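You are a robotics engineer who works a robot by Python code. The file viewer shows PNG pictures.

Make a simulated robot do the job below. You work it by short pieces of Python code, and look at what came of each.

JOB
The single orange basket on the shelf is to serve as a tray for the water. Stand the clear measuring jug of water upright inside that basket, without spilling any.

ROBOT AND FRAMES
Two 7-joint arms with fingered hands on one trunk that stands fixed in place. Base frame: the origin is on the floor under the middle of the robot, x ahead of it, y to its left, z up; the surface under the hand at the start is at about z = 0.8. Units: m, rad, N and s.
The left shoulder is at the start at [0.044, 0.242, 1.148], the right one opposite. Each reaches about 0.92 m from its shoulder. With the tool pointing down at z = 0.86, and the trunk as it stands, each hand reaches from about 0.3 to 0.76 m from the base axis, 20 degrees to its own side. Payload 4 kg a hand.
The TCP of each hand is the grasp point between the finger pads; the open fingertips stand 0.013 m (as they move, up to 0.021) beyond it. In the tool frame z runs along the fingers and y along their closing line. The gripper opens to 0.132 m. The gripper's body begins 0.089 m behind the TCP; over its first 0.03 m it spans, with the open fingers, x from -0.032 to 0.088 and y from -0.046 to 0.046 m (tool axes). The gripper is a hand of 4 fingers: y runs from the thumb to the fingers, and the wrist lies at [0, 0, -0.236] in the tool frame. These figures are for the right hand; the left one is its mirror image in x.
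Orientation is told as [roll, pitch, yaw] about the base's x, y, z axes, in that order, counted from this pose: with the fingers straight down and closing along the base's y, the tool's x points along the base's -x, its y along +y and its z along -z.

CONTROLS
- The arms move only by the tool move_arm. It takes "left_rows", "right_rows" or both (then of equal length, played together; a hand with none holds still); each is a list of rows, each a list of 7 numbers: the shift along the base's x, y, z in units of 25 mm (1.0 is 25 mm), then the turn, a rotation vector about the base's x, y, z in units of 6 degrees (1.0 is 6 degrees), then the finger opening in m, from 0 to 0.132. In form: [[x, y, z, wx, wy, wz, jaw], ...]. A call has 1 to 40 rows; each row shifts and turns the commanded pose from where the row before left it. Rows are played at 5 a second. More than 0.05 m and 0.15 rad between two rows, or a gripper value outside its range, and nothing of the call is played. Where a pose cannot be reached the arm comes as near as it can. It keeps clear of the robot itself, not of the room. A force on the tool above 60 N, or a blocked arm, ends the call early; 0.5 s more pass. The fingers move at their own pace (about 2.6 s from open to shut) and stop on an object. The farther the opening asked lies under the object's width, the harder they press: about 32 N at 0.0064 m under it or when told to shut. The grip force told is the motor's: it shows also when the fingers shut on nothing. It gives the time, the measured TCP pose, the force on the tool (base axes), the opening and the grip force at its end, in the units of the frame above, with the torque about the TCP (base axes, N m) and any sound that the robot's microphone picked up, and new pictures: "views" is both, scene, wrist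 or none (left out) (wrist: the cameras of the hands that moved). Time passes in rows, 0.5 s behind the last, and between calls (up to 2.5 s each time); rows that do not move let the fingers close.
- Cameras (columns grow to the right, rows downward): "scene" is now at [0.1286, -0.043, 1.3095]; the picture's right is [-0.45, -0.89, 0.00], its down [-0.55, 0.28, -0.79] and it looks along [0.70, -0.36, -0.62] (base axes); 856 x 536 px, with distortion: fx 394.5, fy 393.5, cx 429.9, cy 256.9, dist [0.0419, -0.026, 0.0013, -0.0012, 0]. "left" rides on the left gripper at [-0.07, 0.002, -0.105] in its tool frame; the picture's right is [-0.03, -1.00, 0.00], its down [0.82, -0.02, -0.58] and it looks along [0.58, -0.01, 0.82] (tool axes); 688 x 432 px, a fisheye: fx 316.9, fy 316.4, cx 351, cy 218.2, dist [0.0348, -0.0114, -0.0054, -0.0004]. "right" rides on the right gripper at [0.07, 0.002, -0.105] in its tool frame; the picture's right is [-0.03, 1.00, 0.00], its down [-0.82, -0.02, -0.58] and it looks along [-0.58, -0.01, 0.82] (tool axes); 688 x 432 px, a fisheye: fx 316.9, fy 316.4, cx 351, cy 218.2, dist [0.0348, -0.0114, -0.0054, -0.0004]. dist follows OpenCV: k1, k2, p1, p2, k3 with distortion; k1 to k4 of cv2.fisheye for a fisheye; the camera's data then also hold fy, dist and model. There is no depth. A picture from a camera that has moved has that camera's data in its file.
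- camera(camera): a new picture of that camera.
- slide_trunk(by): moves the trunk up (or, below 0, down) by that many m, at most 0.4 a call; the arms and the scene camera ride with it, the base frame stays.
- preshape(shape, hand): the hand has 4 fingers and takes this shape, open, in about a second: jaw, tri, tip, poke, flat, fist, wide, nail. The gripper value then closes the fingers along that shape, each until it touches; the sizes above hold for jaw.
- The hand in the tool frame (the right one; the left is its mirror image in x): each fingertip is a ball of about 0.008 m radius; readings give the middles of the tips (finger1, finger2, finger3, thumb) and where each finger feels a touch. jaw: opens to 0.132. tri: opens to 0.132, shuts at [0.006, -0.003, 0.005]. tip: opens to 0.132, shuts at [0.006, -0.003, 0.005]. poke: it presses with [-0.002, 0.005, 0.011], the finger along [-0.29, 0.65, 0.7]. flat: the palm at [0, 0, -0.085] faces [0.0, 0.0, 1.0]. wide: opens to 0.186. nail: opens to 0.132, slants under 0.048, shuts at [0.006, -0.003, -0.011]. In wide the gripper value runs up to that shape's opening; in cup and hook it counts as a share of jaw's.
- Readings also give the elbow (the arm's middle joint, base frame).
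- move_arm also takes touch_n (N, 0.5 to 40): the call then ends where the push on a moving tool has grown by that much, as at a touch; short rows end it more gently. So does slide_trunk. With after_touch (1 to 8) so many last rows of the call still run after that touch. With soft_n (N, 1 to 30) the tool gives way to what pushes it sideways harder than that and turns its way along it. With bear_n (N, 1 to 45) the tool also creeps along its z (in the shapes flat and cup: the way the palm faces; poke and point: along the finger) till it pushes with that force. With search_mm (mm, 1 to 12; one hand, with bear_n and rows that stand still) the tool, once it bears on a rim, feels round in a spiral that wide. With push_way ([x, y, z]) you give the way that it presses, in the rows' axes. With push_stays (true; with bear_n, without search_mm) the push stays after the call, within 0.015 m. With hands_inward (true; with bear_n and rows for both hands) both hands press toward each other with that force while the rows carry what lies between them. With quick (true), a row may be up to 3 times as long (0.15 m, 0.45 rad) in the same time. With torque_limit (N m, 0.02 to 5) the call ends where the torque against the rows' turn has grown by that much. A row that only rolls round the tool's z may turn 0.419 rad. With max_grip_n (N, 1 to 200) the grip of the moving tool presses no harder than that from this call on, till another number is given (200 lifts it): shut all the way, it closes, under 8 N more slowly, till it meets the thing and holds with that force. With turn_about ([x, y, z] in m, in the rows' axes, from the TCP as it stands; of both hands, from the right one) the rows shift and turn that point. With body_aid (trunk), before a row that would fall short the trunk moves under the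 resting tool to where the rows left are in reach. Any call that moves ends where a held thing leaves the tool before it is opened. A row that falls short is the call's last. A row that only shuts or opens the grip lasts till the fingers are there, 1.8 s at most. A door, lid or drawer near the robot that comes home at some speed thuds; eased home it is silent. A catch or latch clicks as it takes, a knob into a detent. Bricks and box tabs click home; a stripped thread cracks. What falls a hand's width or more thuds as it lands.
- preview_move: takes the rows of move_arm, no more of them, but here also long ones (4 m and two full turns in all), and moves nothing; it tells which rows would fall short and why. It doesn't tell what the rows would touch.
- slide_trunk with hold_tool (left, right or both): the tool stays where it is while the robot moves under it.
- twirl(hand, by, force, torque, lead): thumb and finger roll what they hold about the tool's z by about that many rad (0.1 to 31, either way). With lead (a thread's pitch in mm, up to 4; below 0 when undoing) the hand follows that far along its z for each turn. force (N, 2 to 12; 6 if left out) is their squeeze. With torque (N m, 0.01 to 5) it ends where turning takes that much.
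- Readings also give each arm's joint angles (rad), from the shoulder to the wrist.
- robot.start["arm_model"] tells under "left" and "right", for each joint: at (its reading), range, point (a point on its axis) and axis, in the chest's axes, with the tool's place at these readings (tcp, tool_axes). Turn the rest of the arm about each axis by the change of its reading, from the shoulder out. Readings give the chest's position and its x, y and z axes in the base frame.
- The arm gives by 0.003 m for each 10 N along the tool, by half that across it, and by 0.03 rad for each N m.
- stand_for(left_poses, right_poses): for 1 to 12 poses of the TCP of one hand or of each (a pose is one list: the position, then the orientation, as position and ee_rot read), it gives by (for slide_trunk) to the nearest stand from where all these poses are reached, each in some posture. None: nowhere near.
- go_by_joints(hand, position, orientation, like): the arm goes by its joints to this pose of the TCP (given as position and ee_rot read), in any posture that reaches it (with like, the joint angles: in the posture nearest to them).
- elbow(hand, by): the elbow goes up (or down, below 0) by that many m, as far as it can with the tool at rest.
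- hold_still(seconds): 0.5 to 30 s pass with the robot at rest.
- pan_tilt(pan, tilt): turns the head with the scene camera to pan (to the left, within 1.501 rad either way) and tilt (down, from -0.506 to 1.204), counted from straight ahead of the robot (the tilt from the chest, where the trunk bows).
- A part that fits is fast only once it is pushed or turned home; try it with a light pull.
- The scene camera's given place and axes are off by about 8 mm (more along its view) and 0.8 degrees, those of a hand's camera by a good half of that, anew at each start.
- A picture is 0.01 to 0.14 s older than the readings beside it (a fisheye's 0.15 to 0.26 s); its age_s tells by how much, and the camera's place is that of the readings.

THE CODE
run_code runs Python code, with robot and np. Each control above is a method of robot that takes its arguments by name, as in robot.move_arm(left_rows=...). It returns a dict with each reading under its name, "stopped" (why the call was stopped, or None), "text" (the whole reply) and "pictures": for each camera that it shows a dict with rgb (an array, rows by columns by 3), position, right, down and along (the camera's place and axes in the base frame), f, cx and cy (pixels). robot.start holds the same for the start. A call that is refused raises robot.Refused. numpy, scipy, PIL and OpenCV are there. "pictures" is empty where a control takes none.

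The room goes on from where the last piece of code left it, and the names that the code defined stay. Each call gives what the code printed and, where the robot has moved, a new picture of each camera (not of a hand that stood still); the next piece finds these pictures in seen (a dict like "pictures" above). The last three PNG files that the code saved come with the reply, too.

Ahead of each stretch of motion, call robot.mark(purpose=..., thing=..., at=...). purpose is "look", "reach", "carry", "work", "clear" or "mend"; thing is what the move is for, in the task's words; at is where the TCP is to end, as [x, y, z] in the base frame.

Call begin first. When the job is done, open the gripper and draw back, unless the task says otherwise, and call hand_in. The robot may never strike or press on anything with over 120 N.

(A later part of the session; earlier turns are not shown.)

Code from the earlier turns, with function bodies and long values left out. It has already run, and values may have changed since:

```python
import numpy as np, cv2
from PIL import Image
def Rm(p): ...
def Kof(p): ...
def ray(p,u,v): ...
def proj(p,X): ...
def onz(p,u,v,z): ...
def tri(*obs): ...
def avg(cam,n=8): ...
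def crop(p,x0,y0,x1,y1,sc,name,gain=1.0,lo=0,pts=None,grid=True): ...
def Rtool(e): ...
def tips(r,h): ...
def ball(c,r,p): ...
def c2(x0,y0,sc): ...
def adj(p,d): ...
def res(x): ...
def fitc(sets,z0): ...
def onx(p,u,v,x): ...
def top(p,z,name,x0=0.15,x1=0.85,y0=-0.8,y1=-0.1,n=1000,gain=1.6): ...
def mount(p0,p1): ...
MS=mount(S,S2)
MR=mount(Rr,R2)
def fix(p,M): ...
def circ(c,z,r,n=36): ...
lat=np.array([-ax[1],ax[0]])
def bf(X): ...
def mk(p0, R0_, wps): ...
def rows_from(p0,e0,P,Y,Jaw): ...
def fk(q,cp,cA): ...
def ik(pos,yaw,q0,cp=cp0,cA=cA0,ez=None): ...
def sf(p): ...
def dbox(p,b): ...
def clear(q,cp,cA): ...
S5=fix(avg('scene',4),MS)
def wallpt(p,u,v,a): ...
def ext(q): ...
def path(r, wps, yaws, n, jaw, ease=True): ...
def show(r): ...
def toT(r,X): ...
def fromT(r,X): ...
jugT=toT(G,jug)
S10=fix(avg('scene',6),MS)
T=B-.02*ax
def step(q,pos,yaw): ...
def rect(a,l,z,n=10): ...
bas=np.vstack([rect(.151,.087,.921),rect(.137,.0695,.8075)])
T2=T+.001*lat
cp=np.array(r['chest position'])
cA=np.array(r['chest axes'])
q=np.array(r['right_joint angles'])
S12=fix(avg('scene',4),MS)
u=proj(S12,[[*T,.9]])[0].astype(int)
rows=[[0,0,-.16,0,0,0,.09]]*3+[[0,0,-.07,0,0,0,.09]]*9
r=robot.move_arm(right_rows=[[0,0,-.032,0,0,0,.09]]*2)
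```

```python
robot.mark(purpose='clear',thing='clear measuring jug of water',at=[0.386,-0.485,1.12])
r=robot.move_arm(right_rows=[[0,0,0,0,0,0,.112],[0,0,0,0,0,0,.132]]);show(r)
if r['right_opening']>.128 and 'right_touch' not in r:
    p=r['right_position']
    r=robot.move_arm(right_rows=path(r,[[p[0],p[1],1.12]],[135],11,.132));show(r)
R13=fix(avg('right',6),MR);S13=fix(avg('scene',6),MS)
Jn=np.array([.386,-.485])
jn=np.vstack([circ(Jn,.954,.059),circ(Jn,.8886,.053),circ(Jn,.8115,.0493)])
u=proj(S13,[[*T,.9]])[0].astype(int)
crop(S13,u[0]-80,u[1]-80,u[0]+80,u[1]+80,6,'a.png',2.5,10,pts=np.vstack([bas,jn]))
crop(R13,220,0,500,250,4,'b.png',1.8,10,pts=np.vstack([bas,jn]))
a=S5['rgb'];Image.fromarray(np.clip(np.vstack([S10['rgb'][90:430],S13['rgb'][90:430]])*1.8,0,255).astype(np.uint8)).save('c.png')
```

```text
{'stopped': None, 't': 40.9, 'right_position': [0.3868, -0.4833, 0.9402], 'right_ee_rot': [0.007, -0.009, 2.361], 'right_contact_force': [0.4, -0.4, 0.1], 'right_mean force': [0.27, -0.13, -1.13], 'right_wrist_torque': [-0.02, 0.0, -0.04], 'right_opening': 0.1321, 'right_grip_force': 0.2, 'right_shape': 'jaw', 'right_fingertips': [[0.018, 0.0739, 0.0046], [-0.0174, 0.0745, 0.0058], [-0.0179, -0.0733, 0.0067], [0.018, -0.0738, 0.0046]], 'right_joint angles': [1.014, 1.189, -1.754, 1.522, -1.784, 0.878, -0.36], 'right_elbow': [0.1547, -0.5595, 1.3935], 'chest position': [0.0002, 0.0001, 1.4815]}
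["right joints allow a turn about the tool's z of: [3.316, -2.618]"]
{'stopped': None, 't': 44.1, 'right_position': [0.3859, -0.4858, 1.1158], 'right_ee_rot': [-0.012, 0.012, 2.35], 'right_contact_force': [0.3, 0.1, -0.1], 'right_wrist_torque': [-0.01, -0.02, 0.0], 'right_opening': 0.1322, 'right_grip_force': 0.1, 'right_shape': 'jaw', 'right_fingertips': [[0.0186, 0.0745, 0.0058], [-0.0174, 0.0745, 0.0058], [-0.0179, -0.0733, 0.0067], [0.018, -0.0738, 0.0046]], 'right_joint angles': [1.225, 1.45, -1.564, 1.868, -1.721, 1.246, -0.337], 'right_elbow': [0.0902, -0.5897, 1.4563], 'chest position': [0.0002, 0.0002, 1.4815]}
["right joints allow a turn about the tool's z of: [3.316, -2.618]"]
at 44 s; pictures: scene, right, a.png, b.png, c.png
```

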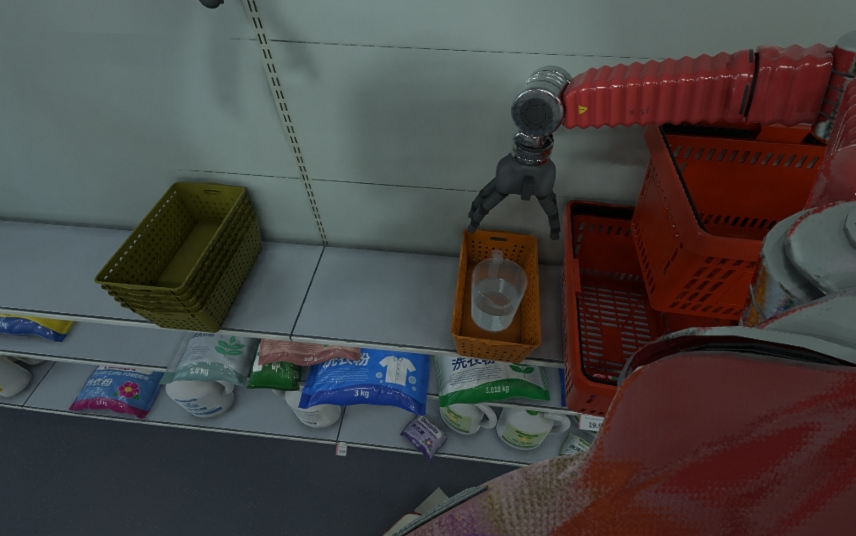

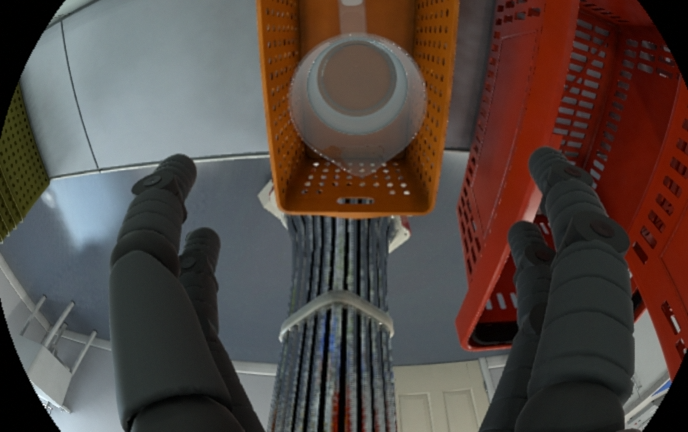

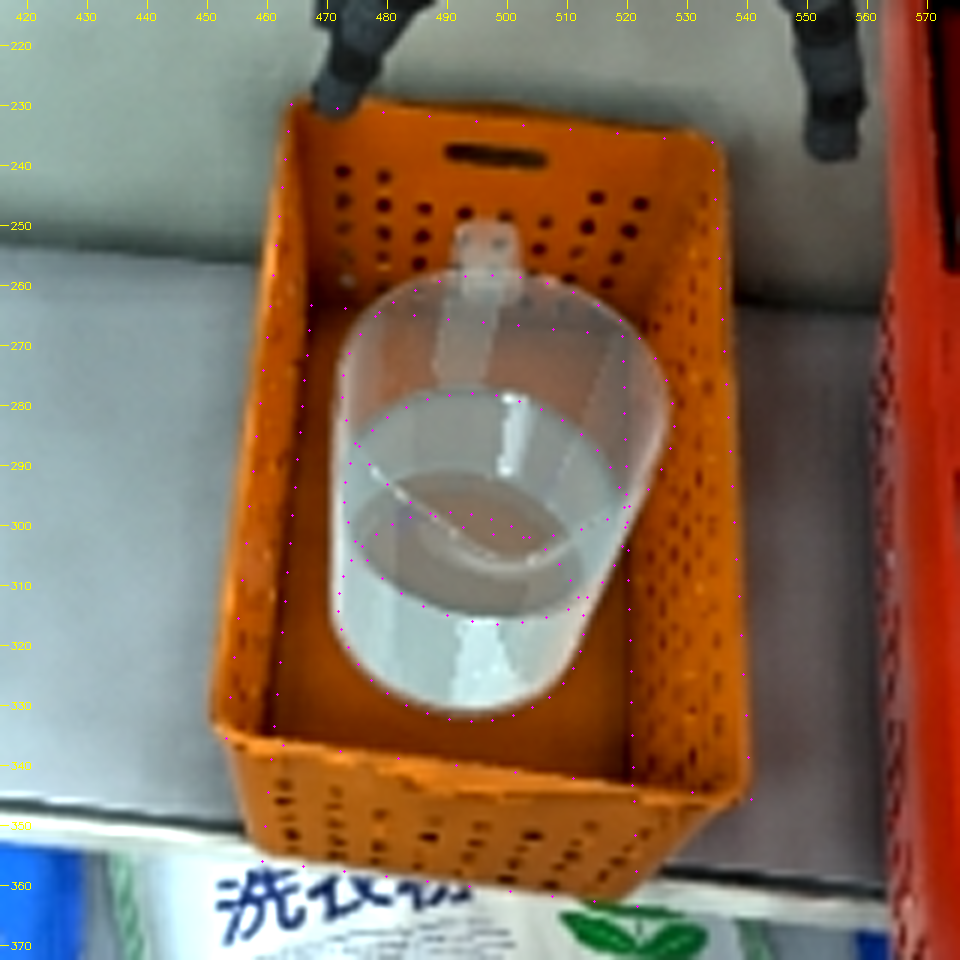

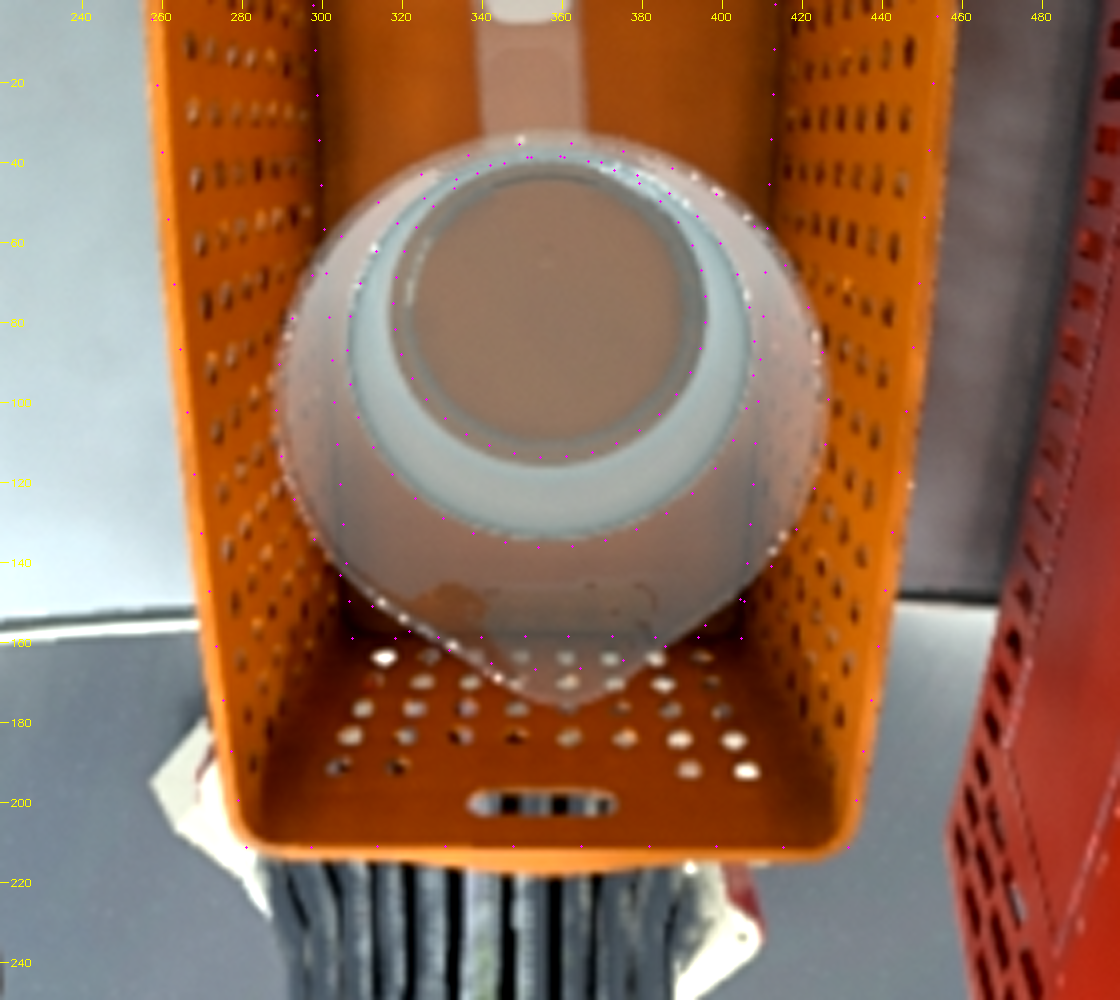

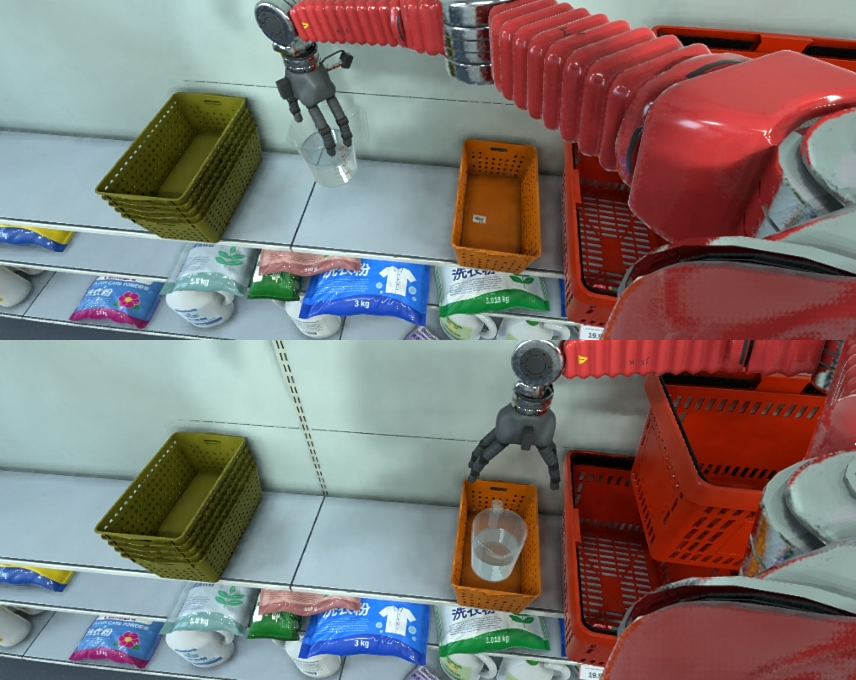

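Request:
hand_in()

```text
Handed in.
```

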